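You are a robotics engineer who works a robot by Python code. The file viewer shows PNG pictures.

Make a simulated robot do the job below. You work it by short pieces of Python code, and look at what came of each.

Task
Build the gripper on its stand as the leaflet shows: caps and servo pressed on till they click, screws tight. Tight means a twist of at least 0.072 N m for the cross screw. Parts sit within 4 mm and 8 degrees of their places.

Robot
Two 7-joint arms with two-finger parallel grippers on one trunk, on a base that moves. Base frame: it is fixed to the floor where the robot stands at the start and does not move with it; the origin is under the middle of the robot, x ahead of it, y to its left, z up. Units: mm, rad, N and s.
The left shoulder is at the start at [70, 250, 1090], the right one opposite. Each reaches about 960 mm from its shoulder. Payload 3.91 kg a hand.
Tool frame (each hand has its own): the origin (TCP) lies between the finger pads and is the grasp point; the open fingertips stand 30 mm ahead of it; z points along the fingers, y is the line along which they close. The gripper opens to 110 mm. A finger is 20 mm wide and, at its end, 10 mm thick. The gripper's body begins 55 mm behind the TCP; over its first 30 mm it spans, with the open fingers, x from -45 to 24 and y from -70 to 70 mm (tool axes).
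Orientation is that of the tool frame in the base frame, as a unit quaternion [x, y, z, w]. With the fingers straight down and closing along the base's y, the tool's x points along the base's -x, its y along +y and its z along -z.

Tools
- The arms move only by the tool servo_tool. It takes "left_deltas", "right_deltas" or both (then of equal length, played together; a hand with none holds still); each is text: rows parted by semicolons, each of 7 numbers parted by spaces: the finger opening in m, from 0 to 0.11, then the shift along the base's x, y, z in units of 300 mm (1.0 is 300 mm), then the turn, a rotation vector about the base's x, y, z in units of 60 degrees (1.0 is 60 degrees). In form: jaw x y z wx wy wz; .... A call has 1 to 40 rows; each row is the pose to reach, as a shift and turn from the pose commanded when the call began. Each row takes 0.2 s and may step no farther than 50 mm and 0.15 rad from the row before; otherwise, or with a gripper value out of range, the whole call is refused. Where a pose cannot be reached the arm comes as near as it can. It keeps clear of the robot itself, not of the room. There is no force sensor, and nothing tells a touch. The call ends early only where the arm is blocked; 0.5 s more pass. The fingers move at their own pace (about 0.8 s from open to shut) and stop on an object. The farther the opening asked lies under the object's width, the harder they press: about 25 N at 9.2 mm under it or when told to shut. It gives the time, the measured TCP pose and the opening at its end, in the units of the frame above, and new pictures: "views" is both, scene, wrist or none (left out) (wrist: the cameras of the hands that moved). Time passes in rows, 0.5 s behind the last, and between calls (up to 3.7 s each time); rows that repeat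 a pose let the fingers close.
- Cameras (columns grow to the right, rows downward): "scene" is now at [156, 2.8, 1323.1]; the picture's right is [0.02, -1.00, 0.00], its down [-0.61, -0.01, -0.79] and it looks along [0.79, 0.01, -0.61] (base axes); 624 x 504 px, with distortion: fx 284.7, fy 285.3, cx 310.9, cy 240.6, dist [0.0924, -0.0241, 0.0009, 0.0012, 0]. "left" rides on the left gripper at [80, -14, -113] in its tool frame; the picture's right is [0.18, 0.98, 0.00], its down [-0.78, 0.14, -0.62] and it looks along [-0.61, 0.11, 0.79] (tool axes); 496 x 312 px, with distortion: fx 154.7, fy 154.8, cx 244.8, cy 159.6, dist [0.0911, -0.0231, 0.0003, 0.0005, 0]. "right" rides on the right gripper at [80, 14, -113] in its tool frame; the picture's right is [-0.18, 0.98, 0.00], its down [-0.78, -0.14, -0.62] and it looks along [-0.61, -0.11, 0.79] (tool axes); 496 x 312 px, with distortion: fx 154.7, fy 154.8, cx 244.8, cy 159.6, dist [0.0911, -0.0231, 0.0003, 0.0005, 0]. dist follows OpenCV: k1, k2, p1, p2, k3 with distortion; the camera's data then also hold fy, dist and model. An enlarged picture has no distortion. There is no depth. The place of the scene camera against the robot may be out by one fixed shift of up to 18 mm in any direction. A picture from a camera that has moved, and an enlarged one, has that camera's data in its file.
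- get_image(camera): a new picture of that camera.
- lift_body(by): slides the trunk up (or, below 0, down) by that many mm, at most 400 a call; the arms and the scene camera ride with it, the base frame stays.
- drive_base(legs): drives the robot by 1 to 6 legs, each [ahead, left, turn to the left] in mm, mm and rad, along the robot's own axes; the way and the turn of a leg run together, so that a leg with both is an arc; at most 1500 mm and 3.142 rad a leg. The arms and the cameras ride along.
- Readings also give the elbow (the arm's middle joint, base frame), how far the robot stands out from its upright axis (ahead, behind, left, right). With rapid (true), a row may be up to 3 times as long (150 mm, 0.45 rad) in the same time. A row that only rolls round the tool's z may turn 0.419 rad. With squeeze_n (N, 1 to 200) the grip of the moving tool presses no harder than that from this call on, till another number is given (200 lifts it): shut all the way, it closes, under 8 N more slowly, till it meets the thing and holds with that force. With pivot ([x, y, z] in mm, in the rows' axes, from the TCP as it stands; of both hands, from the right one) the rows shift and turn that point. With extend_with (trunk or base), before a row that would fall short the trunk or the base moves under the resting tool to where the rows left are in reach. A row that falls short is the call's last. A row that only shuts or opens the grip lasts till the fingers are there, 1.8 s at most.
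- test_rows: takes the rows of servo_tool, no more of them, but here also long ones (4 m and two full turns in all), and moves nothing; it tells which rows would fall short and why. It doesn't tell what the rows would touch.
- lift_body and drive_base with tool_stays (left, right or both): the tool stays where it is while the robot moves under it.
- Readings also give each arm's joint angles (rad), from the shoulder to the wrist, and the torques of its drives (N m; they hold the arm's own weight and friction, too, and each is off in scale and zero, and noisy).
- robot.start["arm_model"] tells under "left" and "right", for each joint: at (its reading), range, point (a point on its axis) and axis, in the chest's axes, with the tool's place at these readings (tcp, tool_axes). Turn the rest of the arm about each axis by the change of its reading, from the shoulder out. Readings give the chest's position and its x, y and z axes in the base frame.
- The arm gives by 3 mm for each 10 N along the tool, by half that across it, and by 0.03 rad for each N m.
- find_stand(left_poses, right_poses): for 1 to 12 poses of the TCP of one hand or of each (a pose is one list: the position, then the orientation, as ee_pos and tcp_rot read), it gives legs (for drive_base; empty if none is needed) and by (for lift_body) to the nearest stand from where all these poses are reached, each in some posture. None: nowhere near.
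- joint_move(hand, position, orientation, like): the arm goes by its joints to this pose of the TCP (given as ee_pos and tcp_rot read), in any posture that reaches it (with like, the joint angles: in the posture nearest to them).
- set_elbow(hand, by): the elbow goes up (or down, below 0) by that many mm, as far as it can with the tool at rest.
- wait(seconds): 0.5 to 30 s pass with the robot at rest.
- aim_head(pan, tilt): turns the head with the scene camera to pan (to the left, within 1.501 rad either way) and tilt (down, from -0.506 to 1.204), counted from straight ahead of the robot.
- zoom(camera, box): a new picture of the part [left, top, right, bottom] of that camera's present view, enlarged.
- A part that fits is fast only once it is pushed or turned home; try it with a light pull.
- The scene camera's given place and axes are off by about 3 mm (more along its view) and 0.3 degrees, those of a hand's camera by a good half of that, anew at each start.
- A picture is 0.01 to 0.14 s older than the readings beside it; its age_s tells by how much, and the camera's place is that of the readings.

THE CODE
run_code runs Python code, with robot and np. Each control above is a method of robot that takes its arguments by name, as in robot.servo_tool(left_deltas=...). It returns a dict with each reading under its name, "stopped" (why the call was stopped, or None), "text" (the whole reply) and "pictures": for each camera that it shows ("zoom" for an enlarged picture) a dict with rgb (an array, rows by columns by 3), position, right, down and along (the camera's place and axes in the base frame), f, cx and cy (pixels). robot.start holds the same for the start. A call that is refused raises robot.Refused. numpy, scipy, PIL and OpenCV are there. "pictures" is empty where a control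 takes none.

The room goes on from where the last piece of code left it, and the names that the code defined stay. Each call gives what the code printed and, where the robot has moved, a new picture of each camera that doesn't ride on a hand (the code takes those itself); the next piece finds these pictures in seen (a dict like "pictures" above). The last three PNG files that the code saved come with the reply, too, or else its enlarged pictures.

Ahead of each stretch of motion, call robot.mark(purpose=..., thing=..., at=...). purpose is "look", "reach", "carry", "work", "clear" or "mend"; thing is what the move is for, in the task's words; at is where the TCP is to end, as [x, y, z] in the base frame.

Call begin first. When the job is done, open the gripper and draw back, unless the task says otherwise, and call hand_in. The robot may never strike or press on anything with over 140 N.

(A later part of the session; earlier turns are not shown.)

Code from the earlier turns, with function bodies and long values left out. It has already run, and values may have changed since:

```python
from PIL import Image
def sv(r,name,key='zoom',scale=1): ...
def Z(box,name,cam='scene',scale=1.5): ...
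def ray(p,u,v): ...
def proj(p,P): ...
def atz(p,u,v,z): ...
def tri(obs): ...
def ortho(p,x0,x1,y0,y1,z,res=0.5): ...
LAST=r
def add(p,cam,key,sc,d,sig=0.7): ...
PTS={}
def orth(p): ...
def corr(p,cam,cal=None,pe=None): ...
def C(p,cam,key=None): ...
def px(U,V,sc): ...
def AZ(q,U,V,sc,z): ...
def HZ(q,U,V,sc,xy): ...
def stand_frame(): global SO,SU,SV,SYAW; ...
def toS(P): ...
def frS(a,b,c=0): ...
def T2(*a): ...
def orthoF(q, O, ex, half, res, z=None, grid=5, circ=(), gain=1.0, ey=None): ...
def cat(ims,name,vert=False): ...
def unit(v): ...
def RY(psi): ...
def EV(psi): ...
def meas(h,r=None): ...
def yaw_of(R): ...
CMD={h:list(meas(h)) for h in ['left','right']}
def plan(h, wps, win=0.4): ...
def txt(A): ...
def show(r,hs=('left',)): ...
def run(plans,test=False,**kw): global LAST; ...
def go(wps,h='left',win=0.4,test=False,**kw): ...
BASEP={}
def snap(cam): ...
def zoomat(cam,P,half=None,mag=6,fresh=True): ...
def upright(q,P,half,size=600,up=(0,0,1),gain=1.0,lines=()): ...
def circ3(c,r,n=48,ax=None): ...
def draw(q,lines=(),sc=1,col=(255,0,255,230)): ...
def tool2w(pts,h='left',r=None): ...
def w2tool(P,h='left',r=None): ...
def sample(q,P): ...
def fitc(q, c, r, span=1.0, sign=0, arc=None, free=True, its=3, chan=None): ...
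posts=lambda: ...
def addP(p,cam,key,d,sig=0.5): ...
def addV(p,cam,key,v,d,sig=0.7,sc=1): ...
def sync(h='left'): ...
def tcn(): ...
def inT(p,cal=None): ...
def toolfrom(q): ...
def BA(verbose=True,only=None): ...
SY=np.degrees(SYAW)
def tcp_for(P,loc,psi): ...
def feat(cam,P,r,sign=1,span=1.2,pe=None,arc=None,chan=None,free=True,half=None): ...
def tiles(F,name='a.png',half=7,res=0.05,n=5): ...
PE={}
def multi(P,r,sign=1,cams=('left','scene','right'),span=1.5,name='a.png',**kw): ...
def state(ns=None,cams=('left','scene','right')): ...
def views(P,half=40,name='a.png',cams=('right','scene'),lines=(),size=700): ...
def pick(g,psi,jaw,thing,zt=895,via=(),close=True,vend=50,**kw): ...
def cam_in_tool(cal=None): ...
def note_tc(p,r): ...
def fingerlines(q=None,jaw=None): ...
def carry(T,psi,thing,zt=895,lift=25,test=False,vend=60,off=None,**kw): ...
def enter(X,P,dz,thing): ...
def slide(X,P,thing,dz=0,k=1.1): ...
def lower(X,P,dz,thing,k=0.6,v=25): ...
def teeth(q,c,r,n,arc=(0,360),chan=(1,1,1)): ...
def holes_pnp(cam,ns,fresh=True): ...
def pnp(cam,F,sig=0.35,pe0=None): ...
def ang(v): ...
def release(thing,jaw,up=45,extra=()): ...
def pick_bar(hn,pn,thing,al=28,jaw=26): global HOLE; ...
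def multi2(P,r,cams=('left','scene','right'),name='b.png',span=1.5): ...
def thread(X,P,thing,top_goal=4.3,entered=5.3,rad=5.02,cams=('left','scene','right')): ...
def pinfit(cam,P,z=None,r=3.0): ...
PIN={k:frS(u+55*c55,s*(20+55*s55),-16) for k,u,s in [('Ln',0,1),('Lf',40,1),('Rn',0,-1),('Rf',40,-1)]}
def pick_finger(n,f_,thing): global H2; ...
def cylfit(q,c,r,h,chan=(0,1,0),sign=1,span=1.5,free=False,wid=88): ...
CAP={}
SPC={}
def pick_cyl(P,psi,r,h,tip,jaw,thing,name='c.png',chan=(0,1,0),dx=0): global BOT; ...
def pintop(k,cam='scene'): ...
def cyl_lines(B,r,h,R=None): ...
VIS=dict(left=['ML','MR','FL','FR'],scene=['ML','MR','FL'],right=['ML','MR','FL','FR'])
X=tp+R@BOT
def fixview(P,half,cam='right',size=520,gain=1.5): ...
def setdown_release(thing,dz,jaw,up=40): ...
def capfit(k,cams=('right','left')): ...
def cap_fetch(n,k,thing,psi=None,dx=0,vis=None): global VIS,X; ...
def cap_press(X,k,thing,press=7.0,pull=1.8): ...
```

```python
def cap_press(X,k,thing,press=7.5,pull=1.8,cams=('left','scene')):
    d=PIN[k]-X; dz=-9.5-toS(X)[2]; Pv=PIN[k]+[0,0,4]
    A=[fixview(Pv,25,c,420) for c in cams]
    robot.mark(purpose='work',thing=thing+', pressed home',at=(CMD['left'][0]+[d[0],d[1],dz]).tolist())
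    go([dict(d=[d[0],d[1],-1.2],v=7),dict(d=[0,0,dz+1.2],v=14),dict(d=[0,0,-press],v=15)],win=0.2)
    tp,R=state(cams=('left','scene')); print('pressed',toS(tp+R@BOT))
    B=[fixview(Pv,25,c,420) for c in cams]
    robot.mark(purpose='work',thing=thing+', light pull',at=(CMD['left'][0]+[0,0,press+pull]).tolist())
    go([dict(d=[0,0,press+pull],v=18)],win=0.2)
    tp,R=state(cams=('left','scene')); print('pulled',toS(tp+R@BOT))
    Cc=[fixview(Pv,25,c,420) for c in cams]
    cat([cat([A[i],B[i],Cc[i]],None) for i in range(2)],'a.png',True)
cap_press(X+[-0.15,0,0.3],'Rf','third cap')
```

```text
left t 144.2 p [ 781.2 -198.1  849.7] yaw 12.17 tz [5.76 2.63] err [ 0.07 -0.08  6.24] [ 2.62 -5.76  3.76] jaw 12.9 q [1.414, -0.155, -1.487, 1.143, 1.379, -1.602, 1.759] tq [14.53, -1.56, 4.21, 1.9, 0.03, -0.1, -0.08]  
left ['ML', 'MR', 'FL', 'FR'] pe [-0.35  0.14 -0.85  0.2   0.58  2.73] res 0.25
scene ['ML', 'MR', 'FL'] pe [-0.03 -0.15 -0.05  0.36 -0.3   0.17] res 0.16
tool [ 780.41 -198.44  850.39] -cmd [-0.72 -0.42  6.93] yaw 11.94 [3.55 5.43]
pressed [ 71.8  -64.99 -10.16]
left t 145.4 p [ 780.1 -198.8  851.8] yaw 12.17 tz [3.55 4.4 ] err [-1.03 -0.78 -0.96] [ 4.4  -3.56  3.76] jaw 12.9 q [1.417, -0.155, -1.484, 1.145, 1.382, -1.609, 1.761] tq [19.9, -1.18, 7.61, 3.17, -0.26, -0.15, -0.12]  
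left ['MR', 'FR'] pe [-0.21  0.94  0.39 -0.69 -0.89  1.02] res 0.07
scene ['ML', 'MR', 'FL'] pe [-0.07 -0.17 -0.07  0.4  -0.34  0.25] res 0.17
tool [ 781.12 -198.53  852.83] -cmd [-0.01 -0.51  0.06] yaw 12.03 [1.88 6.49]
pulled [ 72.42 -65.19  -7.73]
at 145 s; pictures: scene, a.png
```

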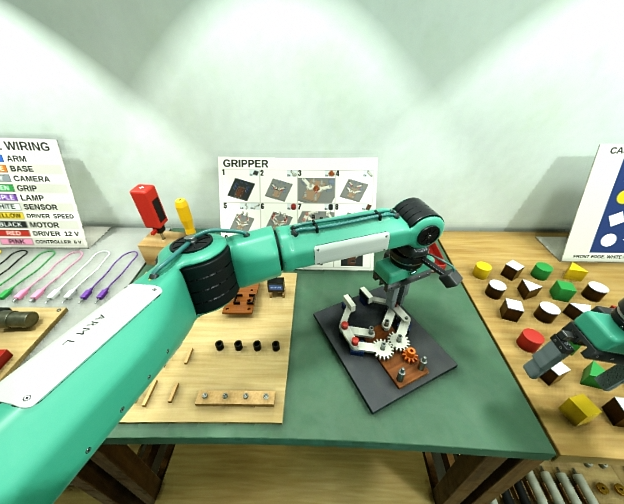

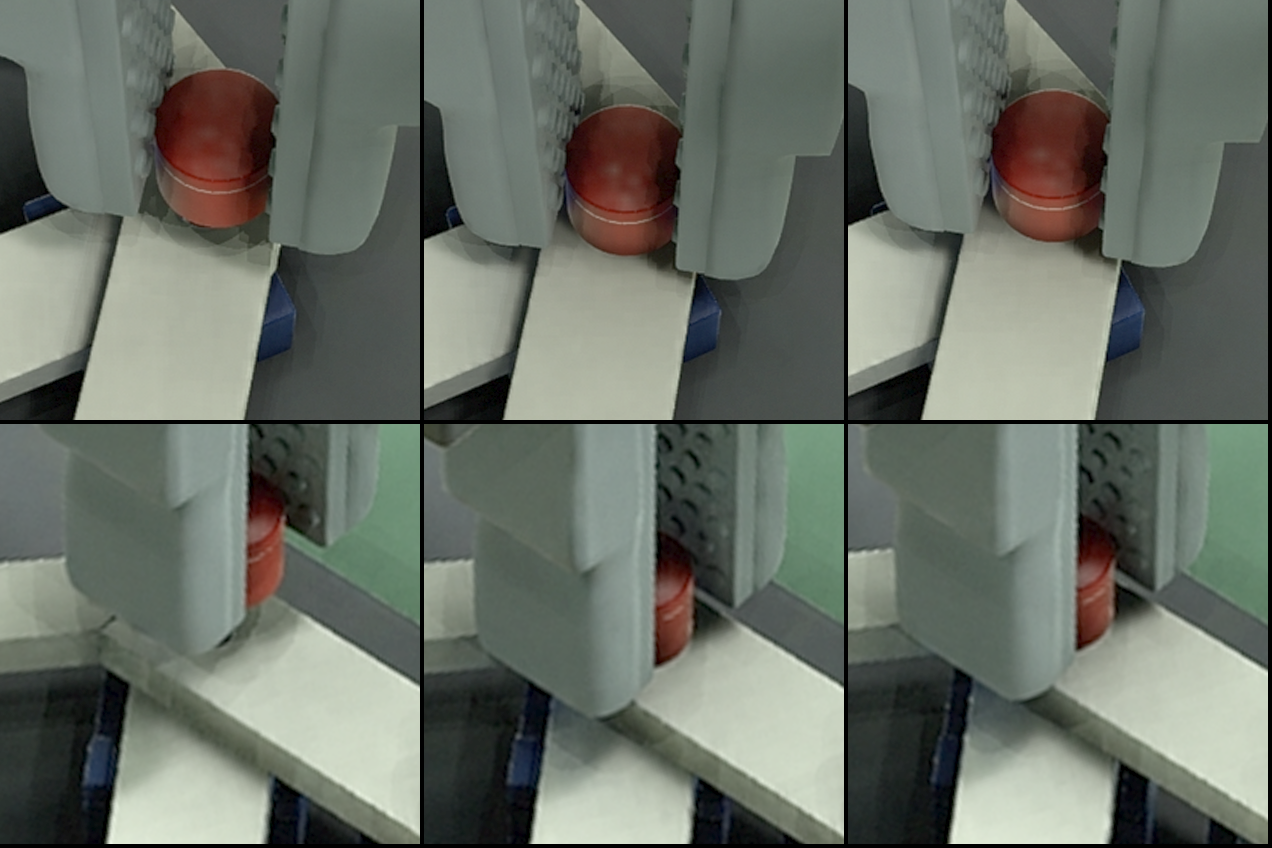

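```python
r=setdown_release('third cap',-2.6,22)
tp,R=state(); capfit('Rf',('left','scene')); Image.open('a.png').save('b.png'); capfit('Lf',('right','scene')); capfit('Ln',('right','scene'))
cap_fetch('A','Rn','fourth cap',psi=-20,dx=1.0)
```

```text
left t 147.2 p [ 780.8 -197.5  888.8] yaw 11.93 tz [1.16 8.16] err [-0.33  0.52 -1.36] [ 8.16 -1.16 -0.43] jaw 22.1 q [1.471, -0.155, -1.457, 1.154, 1.426, -1.651, 1.768] tq [20.29, -1.15, 7.9, 3.2, 0.01, -0.3, -0.01]  
left no marks
scene ['ML', 'MR', 'FL'] pe [-0.08 -0.16 -0.03  0.43 -0.41  0.31] res 0.13
right ['ML', 'MR', 'FL', 'FR'] pe [ 0.67  0.05  0.57  0.96 -0.11 -1.43] res 0.28
tool [ 780.97 -200.25  889.6 ] -cmd [-0.16 -2.23 -0.56] yaw 12.13 [1.   6.77]
Rf cap bottom [ 73.46 -66.86 -12.15] [0.3, 0.3]
Lf cap bottom [70.97 64.95 -9.45] [0.13, 0.13]
Ln cap bottom [30.45 65.59 -9.53] [0.13, 0.13]
left t 153.4 p [859.1 388.8 819.9] yaw -19.92 tz [0.69 3.94] err [ 0.62 -0.85 -0.05] [ 3.94 -0.69  1.34] jaw 13.1 q [1.299, 1.253, -1.452, 1.943, 1.436, -1.473, 0.604] tq [11.83, 2.98, 8.05, 2.26, -0.3, -0.14, -0.1]  
bot [ 0.14  0.01 33.6 ] 0.219 top [ 0.    0.17 23.8 ] 0.019 tool-cmd [ 1.14 -0.73 -0.77]
scene ['ML', 'MR', 'FL', 'FR'] pe [-0.2  -0.19 -0.15  0.47 -0.08  0.58] res 0.27
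Rn [ 32.   -65.58 -16.  ] [ 31.87 -65.68  -4.  ] 0.039
left t 158.3 p [ 742.4 -206.9  859.2] yaw 11.82 tz [3.57 4.39] err [ 0.56  0.54 -0.86] [ 4.39 -3.56 -2.42] jaw 13.1 q [1.436, -0.175, -1.491, 1.22, 1.407, -1.621, 1.852] tq [19.08, -1.9, 8.36, 2.32, -0.11, -0.24, -0.18]  
left ['ML', 'MR', 'FL', 'FR'] pe [-1.38  0.77 -0.56  0.17 -0.61  1.47] res 0.22
scene ['ML', 'MR', 'FL'] pe [-0.06 -0.17 -0.19  0.51 -0.18  0.7 ] res 0.21
right ['ML', 'MR', 'FL', 'FR'] pe [ 0.51  0.14  0.34  1.51 -0.21 -1.12] res 0.26
tool [ 742.63 -207.37  860.75] -cmd [0.79 0.07 0.69] yaw 11.62 [1.31 4.38]
[ 32.16 -65.93   0.19] [ 31.87 -65.68 -16.  ]
at 158 s; pictures: scene, b.png, c.png, a.png
```

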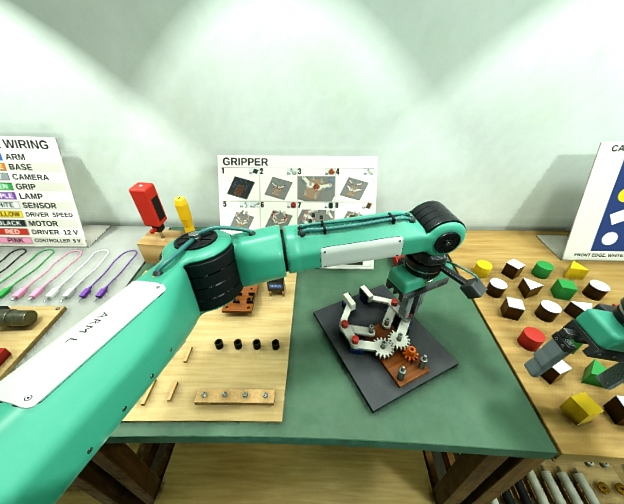

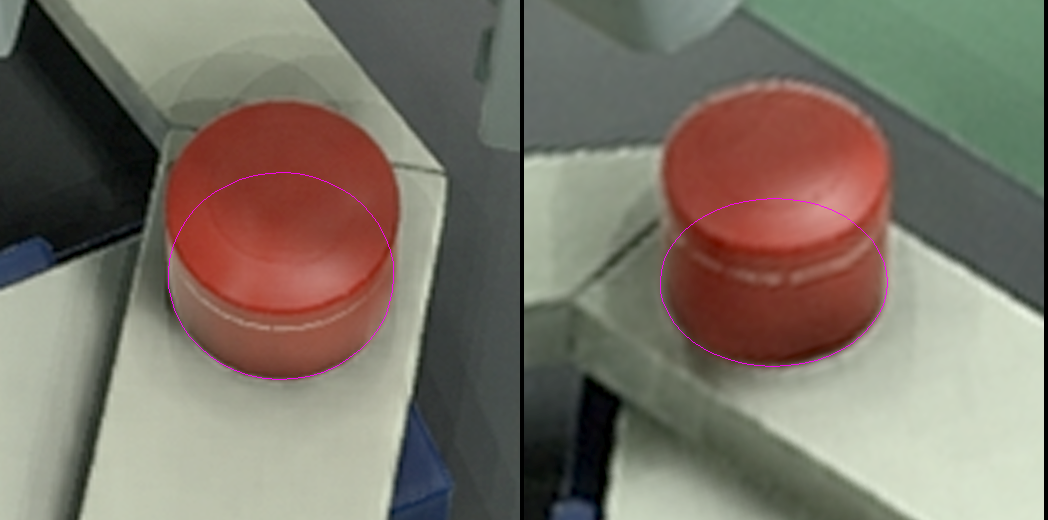

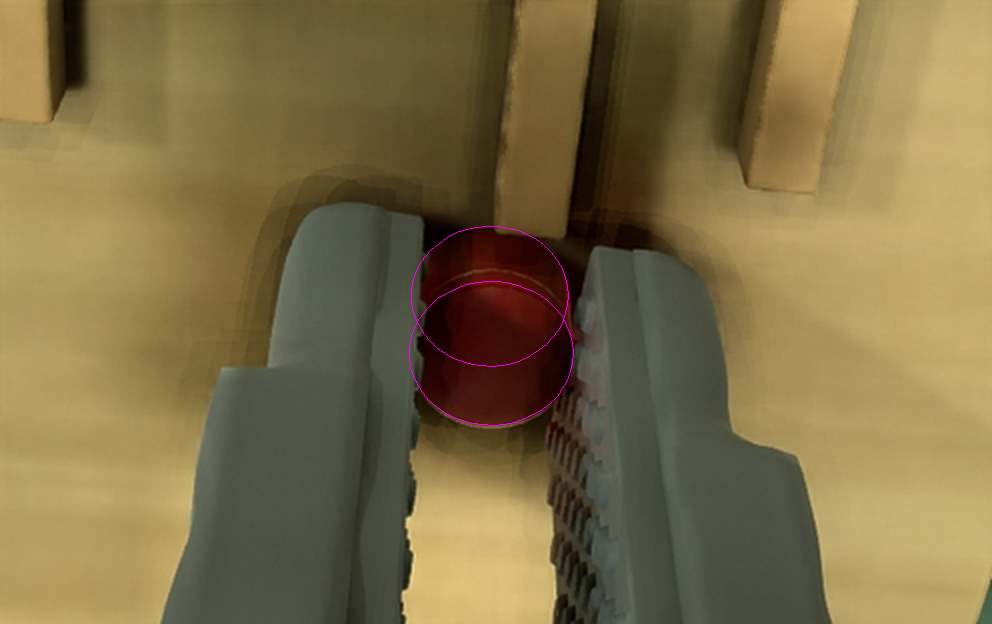

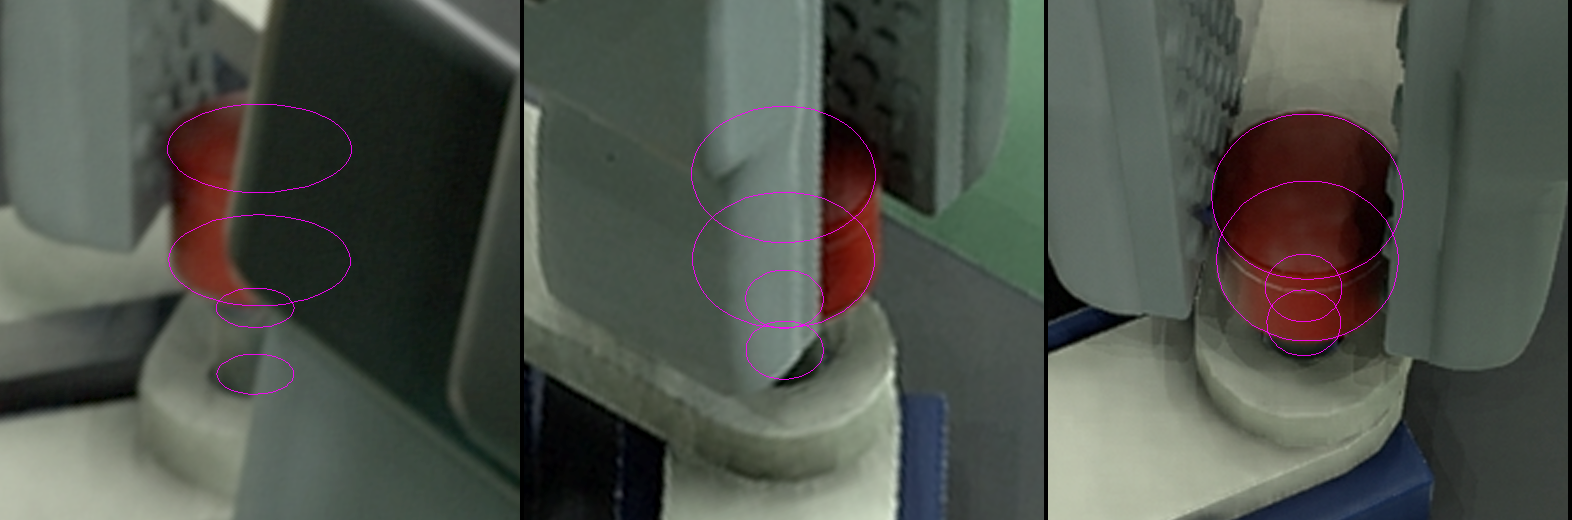

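```python
cap_press(X+[-0.2,-0.1,0.4],'Rn','fourth cap')
```

```text
left t 160.1 p [ 742.6 -206.7  848.3] yaw 11.82 tz [5.55 4.6 ] err [0.89 0.46 5.83] [ 4.6  -5.55 -2.42] jaw 13.2 q [1.419, -0.176, -1.499, 1.213, 1.391, -1.609, 1.847] tq [13.24, -1.52, 3.06, 1.58, -0.37, 0.28, -0.16]  
left ['ML', 'MR', 'FL', 'FR'] pe [-0.21  0.93 -0.49  1.44 -0.43  3.91] res 0.3
scene ['ML', 'MR', 'FL'] pe [-0.07 -0.18 -0.17  0.54 -0.31  0.63] res 0.21
tool [ 742.2  -207.29  849.55] -cmd [ 0.49 -0.13  7.09] yaw 11.63 [3.57 3.64]
pressed [ 31.83 -65.8  -11.01]
left t 161.3 p [ 742.4 -208.   851.7] yaw 11.82 tz [5.55 4.6 ] err [ 0.69 -0.84 -0.07] [ 4.6  -5.55 -2.42] jaw 13.5 q [1.421, -0.176, -1.494, 1.218, 1.393, -1.616, 1.85] tq [19.75, -1.29, 7.91, 3.02, -0.01, -0.24, -0.06]  
left ['MR', 'FL', 'FR'] pe [ 0.56  0.11 -0.85 -0.14  0.41  1.58] res 0.08
scene ['ML', 'MR', 'FL'] pe [-0.05 -0.19 -0.2   0.51 -0.38  0.54] res 0.27
tool [ 742.22 -207.28  851.73] -cmd [ 0.51 -0.13 -0.04] yaw 11.65 [2.02 4.46]
pulled [ 31.8  -65.76  -8.83]
at 161 s; pictures: scene, a.png
```

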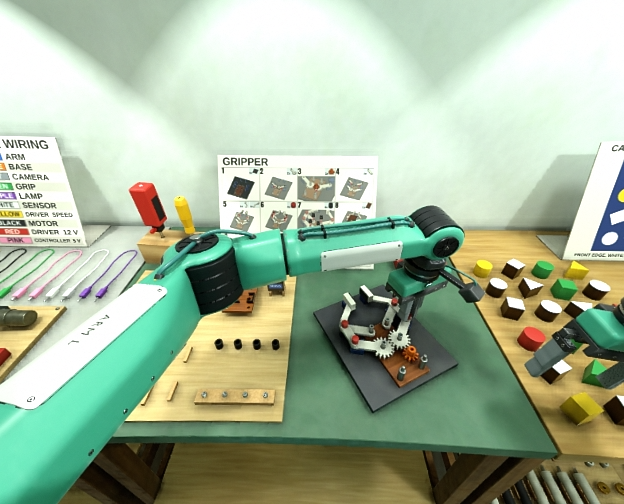

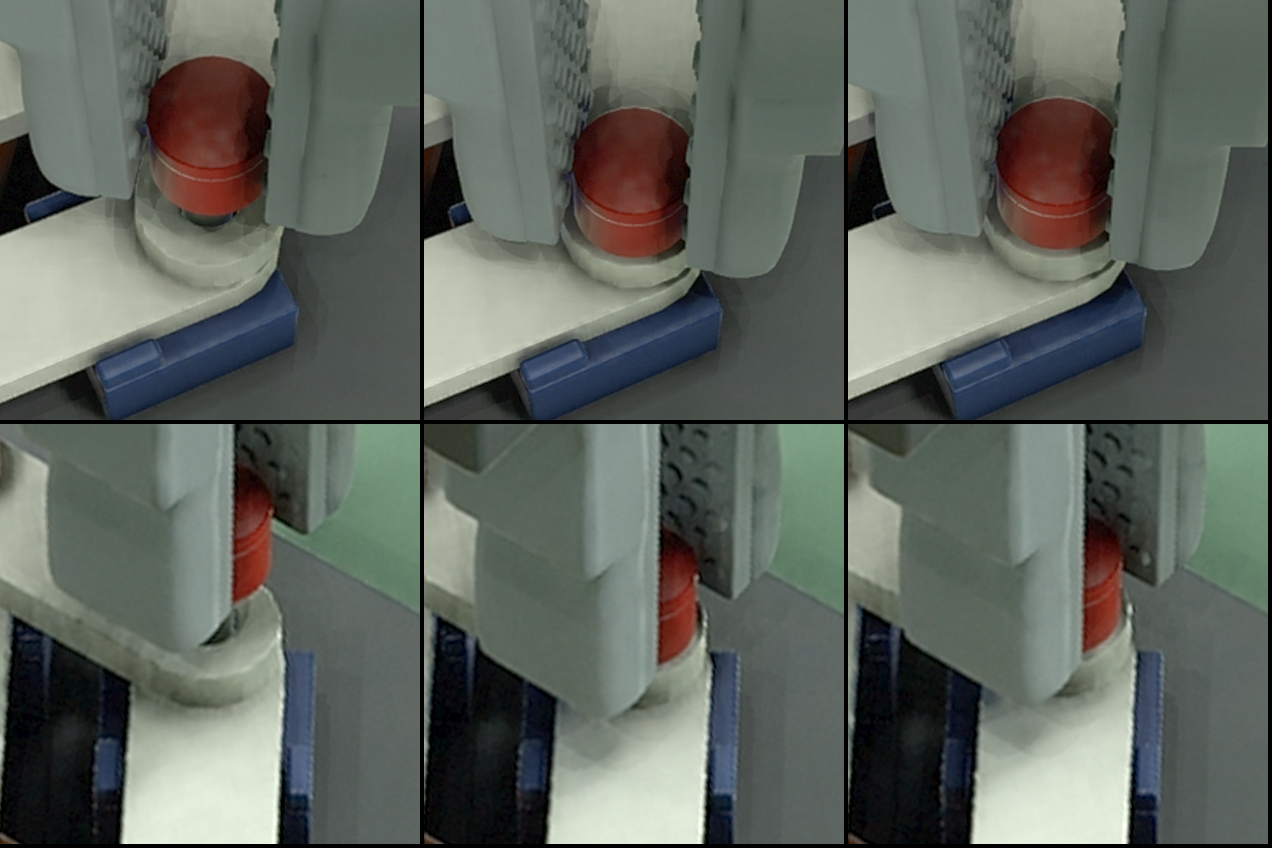

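```python
r=setdown_release('fourth cap',-2.4,22)
VIS=dict(left=['ML','MR','FL','FR'],scene=['ML','MR','FL'],right=['ML','MR','FL','FR'])
tp,R=state(); capfit('Rn',('left','scene')); Image.open('a.png').save('b.png'); capfit('Rf',('left','scene'))
OFFB=np.array([0.8,0.3,-0.4])
pick_cyl(SPC[3],SY,7.65,15.3,5.0,25,'first spacer')
```

```text
left t 163.3 p [ 742.8 -206.9  886.7] yaw 11.82 tz [3.36 6.38] err [ 1.09  0.26 -2.67] [ 6.38 -3.35 -2.42] jaw 22.0 q [1.477, -0.178, -1.464, 1.22, 1.436, -1.655, 1.854] tq [18.74, -1.24, 8.04, 2.5, -0.22, -0.26, -0.06]  
left ['MR', 'FR'] pe [ 0.42  0.93 -0.31 -0.7  -0.37  2.08] res 0.2
scene ['ML', 'MR', 'FL'] pe [-0.07 -0.19 -0.18  0.5  -0.3   0.65] res 0.24
right ['ML', 'MR', 'FL', 'FR'] pe [ 0.58  0.04  0.35  1.29 -0.27 -1.06] res 0.22
tool [ 742.79 -207.75  888.57] -cmd [ 1.08 -0.6  -0.8 ] yaw 11.74 [2.41 5.13]
Rn cap bottom [ 31.53 -65.36  -9.41] [0.02, 0.02]
Rf cap bottom [ 71.94 -64.89  -9.18] [0.07, 0.07]
left t 167.3 p [759.9  75.7 822.4] yaw 11.82 tz [-4.6   5.55] err [0.62 0.49 0.95] [ 5.55  4.6  -2.42] jaw 13.9 q [1.312, 0.541, -1.482, 1.965, 1.351, -1.616, 1.874] tq [17.24, 0.0, 8.34, 3.16, -0.16, -0.26, -0.04]  
bot [ 0.27 -0.13 35.  ] 0.018 top [ 0.15  0.02 19.7 ] 0.013 tool-cmd [-0.01  0.65  0.94]
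at 167 s; pictures: scene, b.png, a.png, c.png
```

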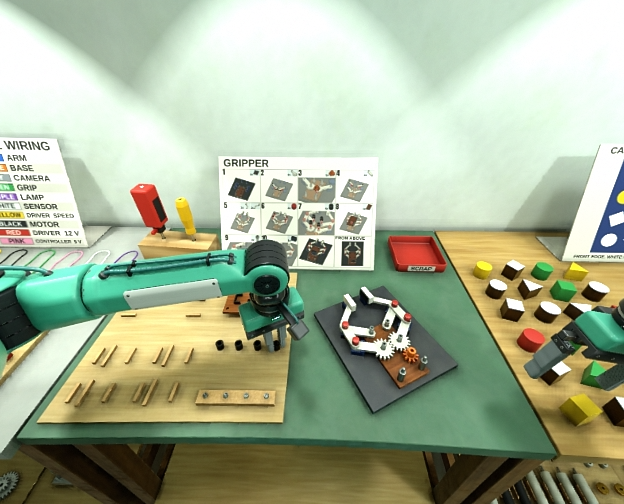

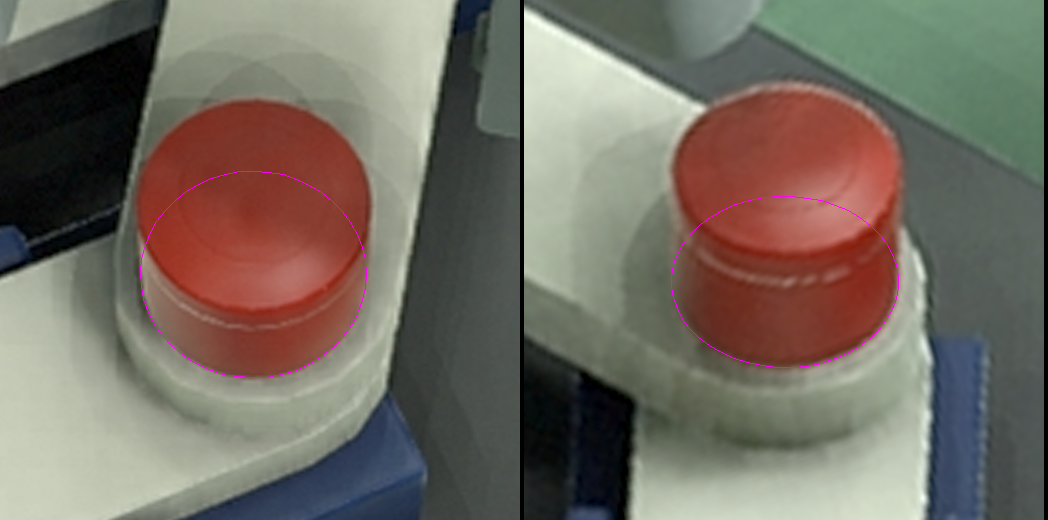

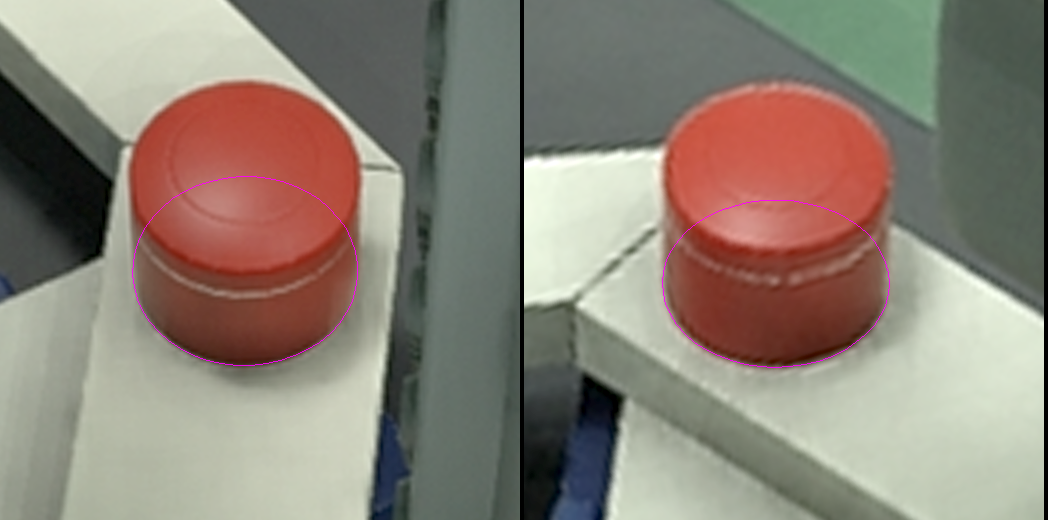

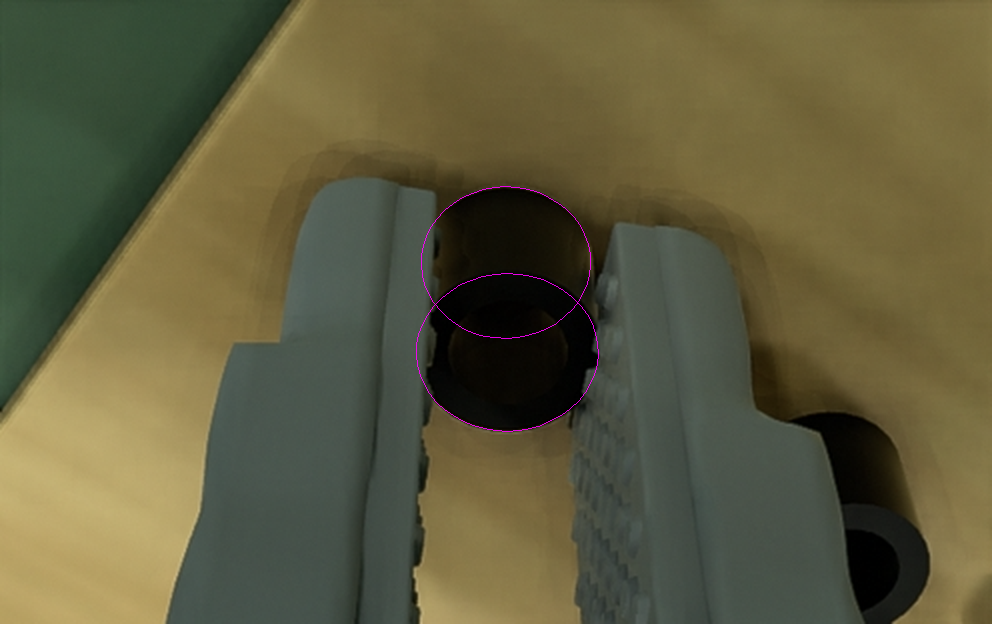

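```python
def spacer_meas(show=True):
    tp,R=state(); X=tp+R@BOT; out={}
    # side camera: bottom arc on the visible (left) side
    p=zoomat('right',X+[0,0,4],12,fresh=False); q=corr(p,'right',None,PE['right']); a0=ang(q['position']-X)
    b=fitc(q,X,7.65,span=1.3,sign=1,arc=(a0-95,a0-10),free=False,chan=(1,1,1))
    ql=corr(BASEP['left'],'left',None,PE['left'])
    Y,e=tri([(q,*proj(q,b[0])[0]),(ql,*proj(ql,X)[0])]); print('pred',toS(X),'tri',toS(Y),e,b[2])
    if show:
        ln=cyl_lines(Y,7.65,15.3)+[circ3(PTS[K],4.5),circ3(PTS[K]-[0,0,8],4.5)]
        views(X+[0,0,2],20,lines=ln,cams=('right','scene','left'),size=520)
    return X,Y,tp,R
K='FR'; OFFS=np.array([0.5,0.0,0.5])
T=tcp_for(PTS[K]+[0,0,2.2],BOT,SY); r=carry(T,SY,'first spacer',zt=890)
X,Y,tp,R=spacer_meas()
```

```text
left t 169.8 p [ 742.1 -160.4  863.3] yaw 11.82 tz [-4.6   5.55] err [ 1.61  0.05 -0.36] [ 5.55  4.6  -2.42] jaw 13.9 q [1.417, -0.056, -1.473, 1.395, 1.403, -1.649, 1.902] tq [19.25, -1.12, 8.28, 2.94, -0.27, -0.13, -0.09]  
left ['ML', 'MR', 'FL'] pe [-0.39 -0.22 -0.91  0.8  -0.8   1.46] res 0.15
scene ['ML', 'MR', 'FL'] pe [-0.07 -0.15 -0.04  0.29 -0.3   0.29] res 0.15
right ['ML', 'MR', 'FL'] pe [ 0.36  0.11 -0.02  1.58 -0.41 -1.02] res 0.33
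tool [ 741.54 -161.21  863.94] -cmd [ 1.05 -0.76  0.28] yaw 11.69 [-3.69  7.22]
pred [ 40.38 -20.55   1.98] tri [ 40.9  -20.58   1.13] [0.14, 0.14] 0.096
at 170 s; pictures: scene, a.png
```

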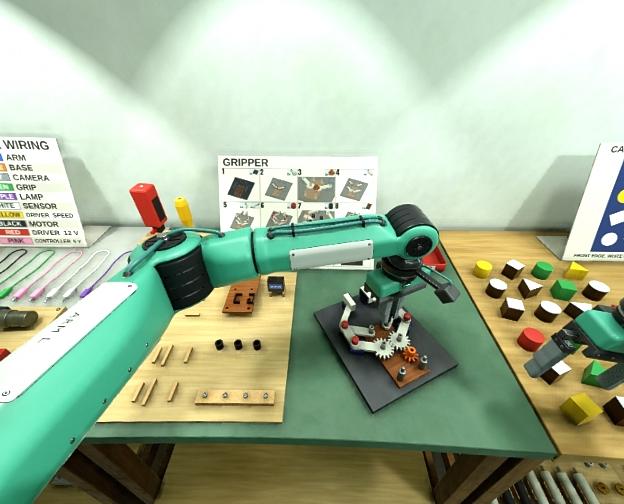

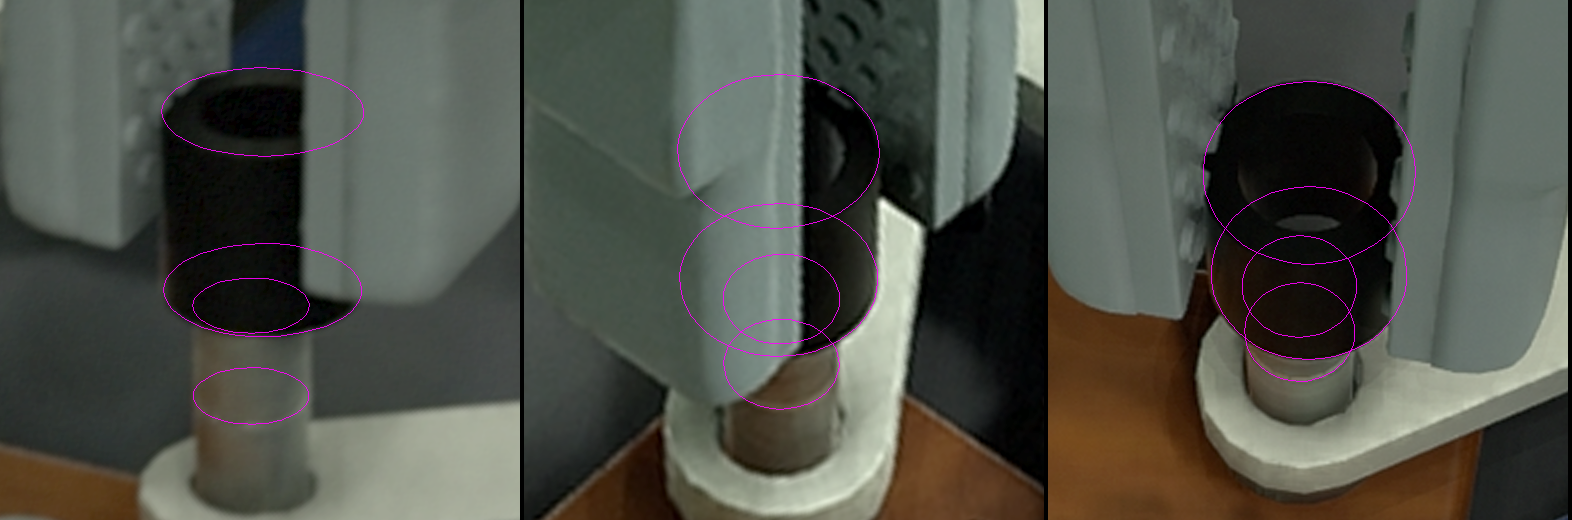

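```python
def spacer_thread(Y,tp,R,thing):
    global BOT
    BOT=R.T@(Y-tp); d=PTS[K]-Y; dz=-1.9-toS(Y)[2]
    robot.mark(purpose='carry',thing=thing,at=(CMD['left'][0]+[d[0],d[1],dz]).tolist())
    go([dict(d=[d[0],d[1],0],v=6,t=0.2),dict(d=[0,0,dz],v=8)],win=0.2)
    for i in range(3):
        X,Y,tp,R=spacer_meas(show=True)
        if toS(X)[2]<-0.9 and toS(Y)[2]<-0.8: return Y,True
        if i==2 or np.linalg.norm((PTS[K]-Y)[:2])>2.2: return Y,False
        slide((X+Y)/2,PTS[K],thing+' onto its post',k=1.0)
Y,ok=spacer_thread(Y,tp,R,'first spacer'); print(ok)
```

```text
left t 170.9 p [ 740.5 -160.6  859.4] yaw 11.82 tz [-4.6   5.55] err [ 0.96 -0.58 -1.23] [ 5.55  4.6  -2.42] jaw 13.9 q [1.412, -0.054, -1.477, 1.396, 1.4, -1.646, 1.902] tq [19.33, -1.39, 8.26, 2.33, -0.3, -0.38, -0.08]  
left ['ML', 'MR', 'FL'] pe [-0.31 -0.72 -1.19  0.81 -1.43  3.15] res 0.22
scene ['ML', 'MR', 'FL'] pe [-0.09 -0.15 -0.04  0.33 -0.31  0.36] res 0.13
right ['ML', 'MR', 'FL'] pe [ 0.54  0.01  0.27  0.92 -0.26 -1.34] res 0.31
tool [ 741.17 -160.64  860.42] -cmd [ 1.62 -0.62 -0.2 ] yaw 11.69 [-5.54  7.32]
pred [ 40.59 -19.93  -2.38] tri [ 40.67 -19.94  -2.5 ] [0.02, 0.02] 0.096
True
at 171 s; pictures: scene, a.png
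```

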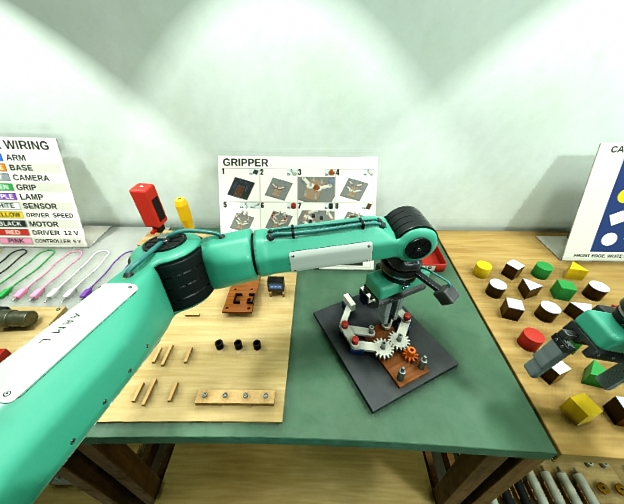

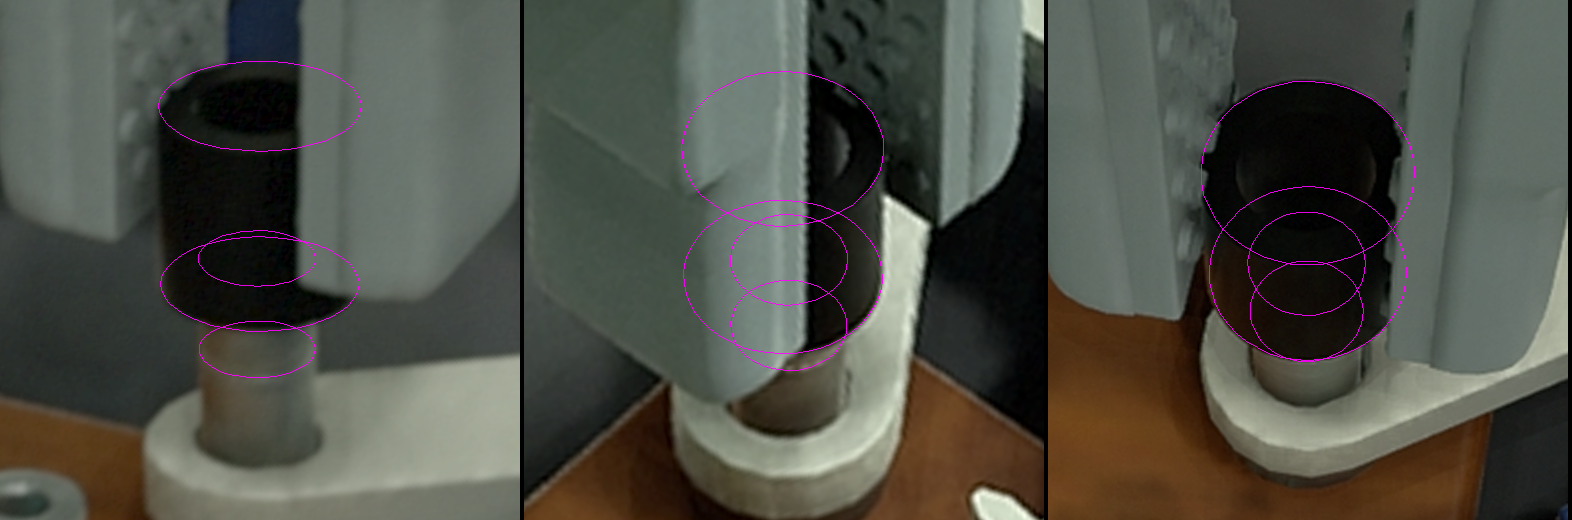

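```python
def spacer_finish(Y,thing):
    d=(PTS[K]-Y)*0.5; d[2]=-16.5-toS(Y)[2]
    robot.mark(purpose='carry',thing=thing,at=(CMD['left'][0]+d).tolist())
    go([dict(d=d,v=25)],win=0.2)
    release(thing,22,up=38)
def spacer_fetch(i,k,thing):
    global K
    K=k; pick_cyl(SPC[i],SY,7.65,15.3,5.4,25,thing)
    if not 13<LAST['left_gripper_width']<15.5: raise Exception('grip?')
    T=tcp_for(PTS[K]+[0,0,2.2],BOT,SY); carry(T,SY,thing,zt=890)
    return spacer_meas()
spacer_finish(Y,'first spacer')
X,Y,tp,R=spacer_fetch(2,'FL','second spacer')
```

```text
left t 172.0 p [ 741.  -160.   847.1] yaw 11.82 tz [-0.41  3.98] err [1.75 0.09 0.48] [ 3.98  0.42 -2.42] jaw 13.9 q [1.395, -0.052, -1.491, 1.4, 1.379, -1.63, 1.904] tq [17.73, -1.53, 7.6, 3.43, 0.64, -0.64, -0.14]  
left t 174.1 p [ 740.2 -160.5  883.4] yaw 11.82 tz [-0.62  5.97] err [ 0.95 -0.41 -1.22] [ 5.97  0.62 -2.42] jaw 22.0 q [1.447, -0.054, -1.457, 1.407, 1.429, -1.672, 1.913] tq [18.95, -1.21, 8.25, 1.93, -0.31, -0.23, -0.12]  
left t 177.9 p [770.7 113.2 822. ] yaw 11.82 tz [-0.62  5.97] err [1.1  0.42 0.15] [ 5.97  0.62 -2.42] jaw 13.9 q [1.312, 0.639, -1.471, 2.012, 1.358, -1.613, 1.824] tq [16.4, 0.57, 7.95, 2.89, -0.16, -0.21, 0.0]  
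bot [-0.4  -0.06 35.4 ] 0.012 top [-0.55  0.06 20.1 ] 0.014 tool-cmd [0.18 0.85 0.13]
left t 180.4 p [ 733.  -121.9  862.6] yaw 11.82 tz [-0.62  5.97] err [ 1.57 -0.35 -1.46] [ 5.97  0.62 -2.42] jaw 13.9 q [1.408, 0.038, -1.473, 1.546, 1.405, -1.662, 1.958] tq [18.83, -1.03, 7.93, 2.84, -0.25, -0.15, -0.15]  
left ['ML', 'MR', 'FR'] pe [ 0.15 -0.47  0.03  0.35 -0.21  1.39] res 0.16
scene ['ML', 'MR'] pe [-0.06 -0.11  0.11  0.45 -0.04  0.77] res 0.14
right ['ML', 'FR'] pe [ 0.31 -0.22  0.22  1.33  0.04  0.07] res 0.16
tool [ 732.85 -122.69  863.68] -cmd [ 1.41 -1.14 -0.38] yaw 11.70 [-2.24  7.77]
pred [40.58 19.02  1.32] tri [40.77 18.94  1.12] [0.12, 0.12] 0.064
at 180 s; pictures: scene, c.png, a.png
```

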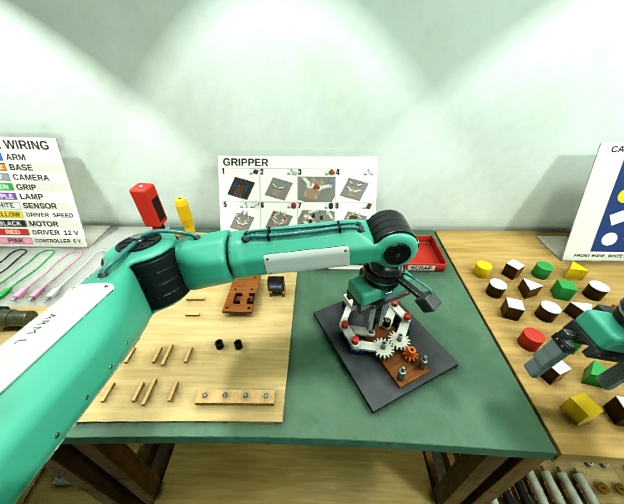

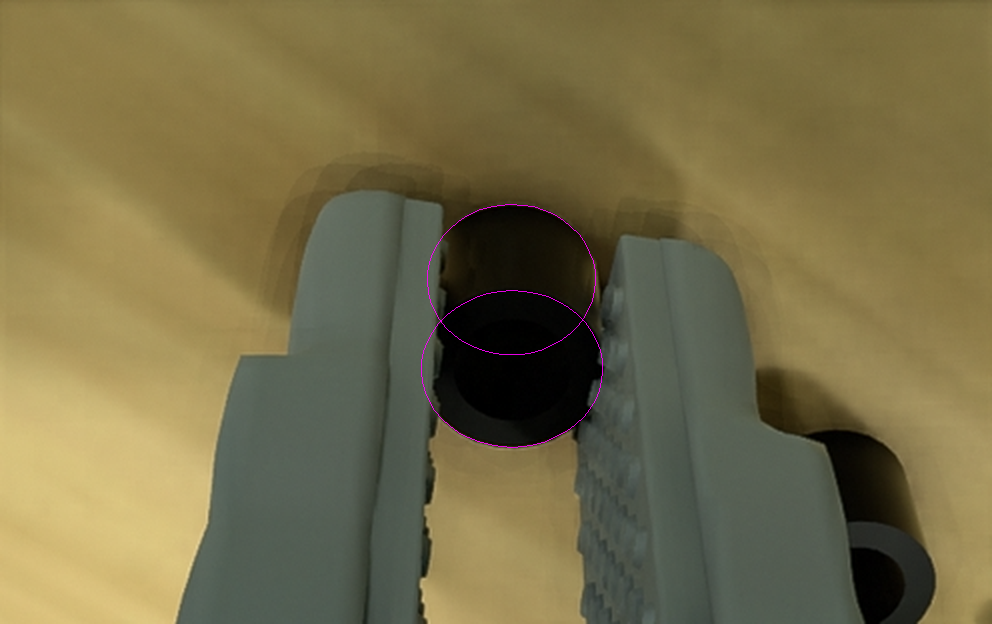

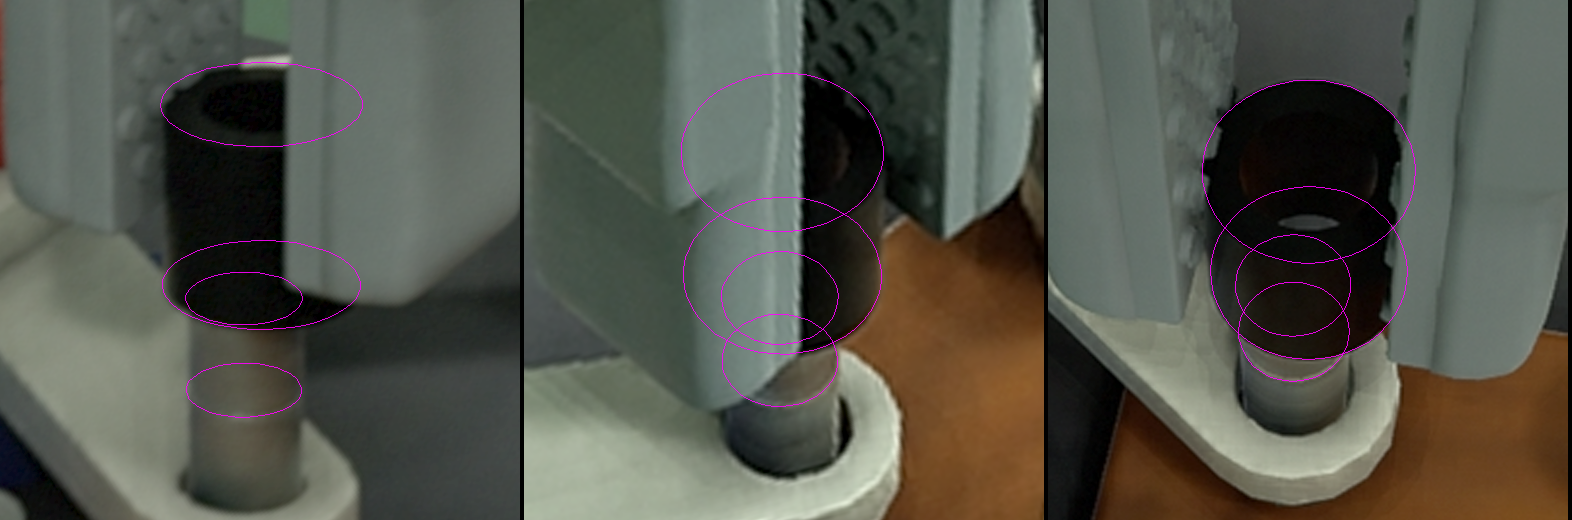

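```python
Y,ok=spacer_thread(Y,tp,R,'second spacer'); print(ok); Image.open('a.png').save('b.png')
if ok:
    spacer_finish(Y,'second spacer'); OFFS=np.array([1.0,-0.6,0.0])
    X,Y,tp,R=spacer_fetch(1,'MR','third spacer')
```

```text
left t 181.5 p [ 731.4 -121.   861.8] yaw 11.82 tz [1.37 6.17] err [ 1.   -0.34  0.77] [ 6.17 -1.36 -2.42] jaw 13.9 q [1.407, 0.042, -1.473, 1.553, 1.403, -1.66, 1.962] tq [17.9, -0.72, 8.12, 2.81, -0.12, -0.13, 0.0]  
left ['ML', 'MR', 'FR'] pe [ 0.11  0.47 -0.33 -0.49 -1.23  3.4 ] res 0.22
scene ['ML', 'MR'] pe [-0.04 -0.12  0.13  0.48 -0.09  0.75] res 0.15
right ['MR', 'FR'] pe [ 0.29 -0.07  0.2   1.03  0.07 -0.88] res 0.23
tool [ 731.62 -121.38  862.77] -cmd [ 1.22 -0.72  1.74] yaw 11.64 [0.79 8.11]
pred [39.94 20.47  0.22] tri [39.93 20.46  0.26] [0.01, 0.01] 0.062
left t 182.0 p [ 730.4 -121.4  861.3] yaw 11.82 tz [1.37 6.17] err [-0.09 -0.32  0.27] [ 6.17 -1.36 -2.42] jaw 13.9 q [1.407, 0.042, -1.473, 1.557, 1.401, -1.66, 1.965] tq [17.47, -1.03, 7.65, 2.48, 0.15, -0.32, -0.11]  
left ['ML', 'MR', 'FR'] pe [-0.38  0.03  0.35  0.04 -1.2   2.8 ] res 0.25
scene ['ML', 'MR'] pe [-0.05 -0.12  0.12  0.49 -0.05  0.8 ] res 0.16
right ['MR', 'FR'] pe [ 0.28 -0.07  0.22  0.96  0.18 -0.98] res 0.24
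tool [ 730.71 -121.11  862.75] -cmd [ 0.21 -0.03  1.72] yaw 11.62 [2.72 6.52]
pred [39.17 20.85  0.2 ] tri [39.13 20.85  0.26] [0.0, 0.0] 0.053
left t 182.7 p [ 730.9 -121.5  861.3] yaw 11.82 tz [-0.62  5.97] err [-0.54  0.21  0.27] [ 5.97  0.62 -2.42] jaw 13.9 q [1.407, 0.042, -1.473, 1.553, 1.403, -1.662, 1.962] tq [18.11, -1.21, 7.64, 2.14, -0.39, -0.28, -0.07]  
left ['ML', 'MR', 'FR'] pe [ 0.64  0.67  0.18 -0.48  0.03  3.23] res 0.27
scene ['ML', 'MR'] pe [-0.04 -0.09  0.13  0.4  -0.17  0.62] res 0.13
right ['ML', 'FR'] pe [ 0.25 -0.21  0.13  1.64 -0.06  0.38] res 0.15
tool [ 731.29 -121.22  862.77] -cmd [-0.15  0.49  1.74] yaw 11.66 [-0.6   7.74]
pred [39.61 20.7   0.22] tri [39.56 20.66  0.35] [0.03, 0.03] 0.063
False
at 183 s; pictures: scene, a.png, b.png
```

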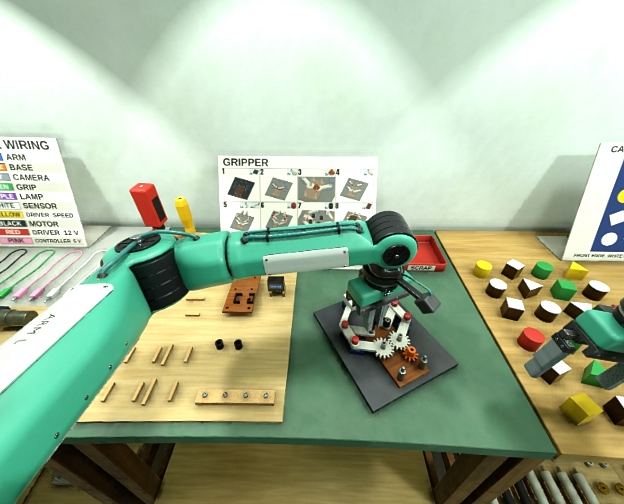

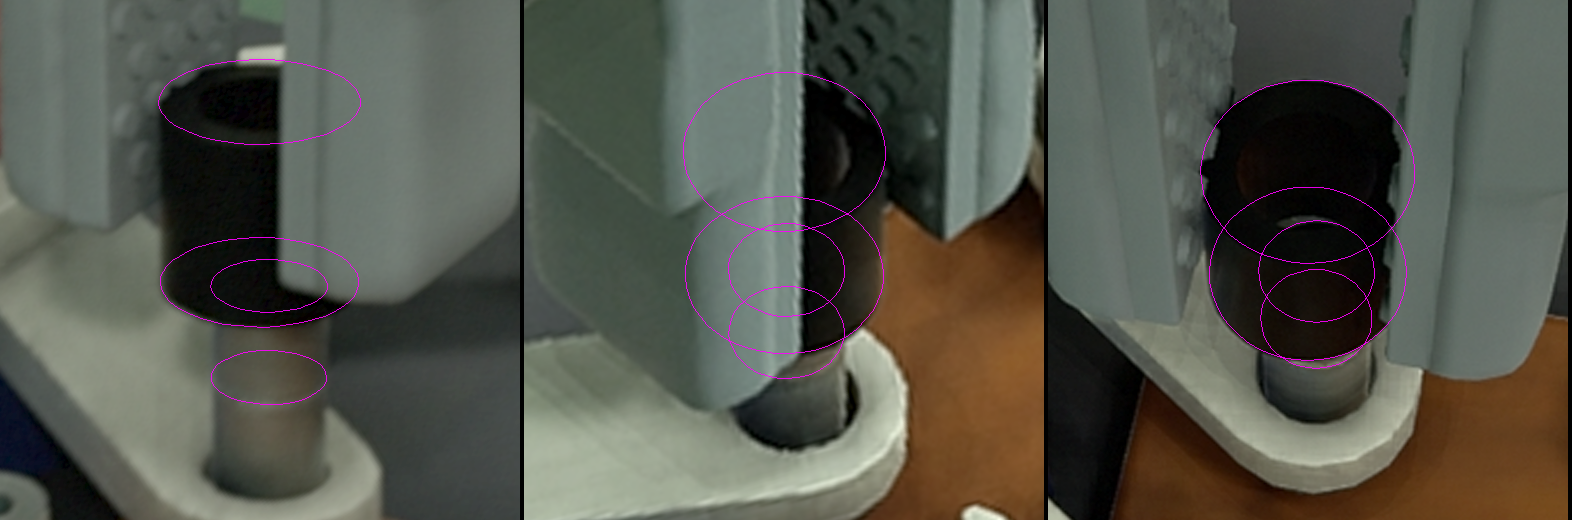

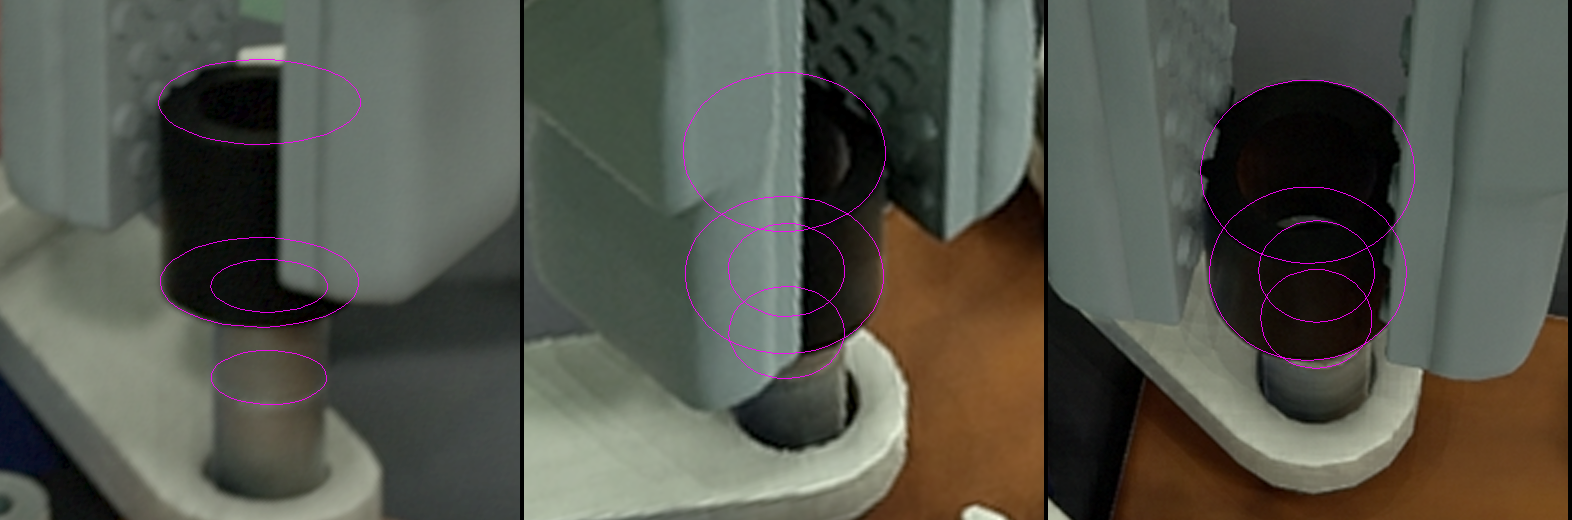

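```python
slide(Y,PTS[K],'second spacer onto its post',dz=0.5,k=1.3)
X,Y,tp,R=spacer_meas()
```

```text
left t 183.4 p [ 733.4 -121.3  860.1] yaw 11.71 tz [-0.82  7.96] err [ 1.31  1.1  -1.43] [ 7.95  0.83 -4.4 ] jaw 13.9 q [1.405, 0.038, -1.475, 1.548, 1.401, -1.66, 1.96] tq [18.93, -0.98, 8.46, 2.8, -0.33, -0.12, -0.08]  
left ['ML', 'MR', 'FR'] pe [ 0.34  0.75 -0.63 -0.18  0.41  0.84] res 0.16
drop FL
scene ['ML', 'MR'] pe [-0.05 -0.13  0.12  0.5   0.02  0.88] res 0.17
right ['ML', 'FL', 'FR'] pe [-0.13 -0.08  0.37  1.39  1.38 -0.19] res 0.45
tool [ 732.1  -122.27  861.52] -cmd [ 0.    0.13 -0.01] yaw 11.67 [-0.58  9.25]
pred [40.19 19.55 -1.04] tri [40.18 19.53 -0.98] [0.02, 0.02] 0.07
at 183 s; pictures: scene, a.png
```

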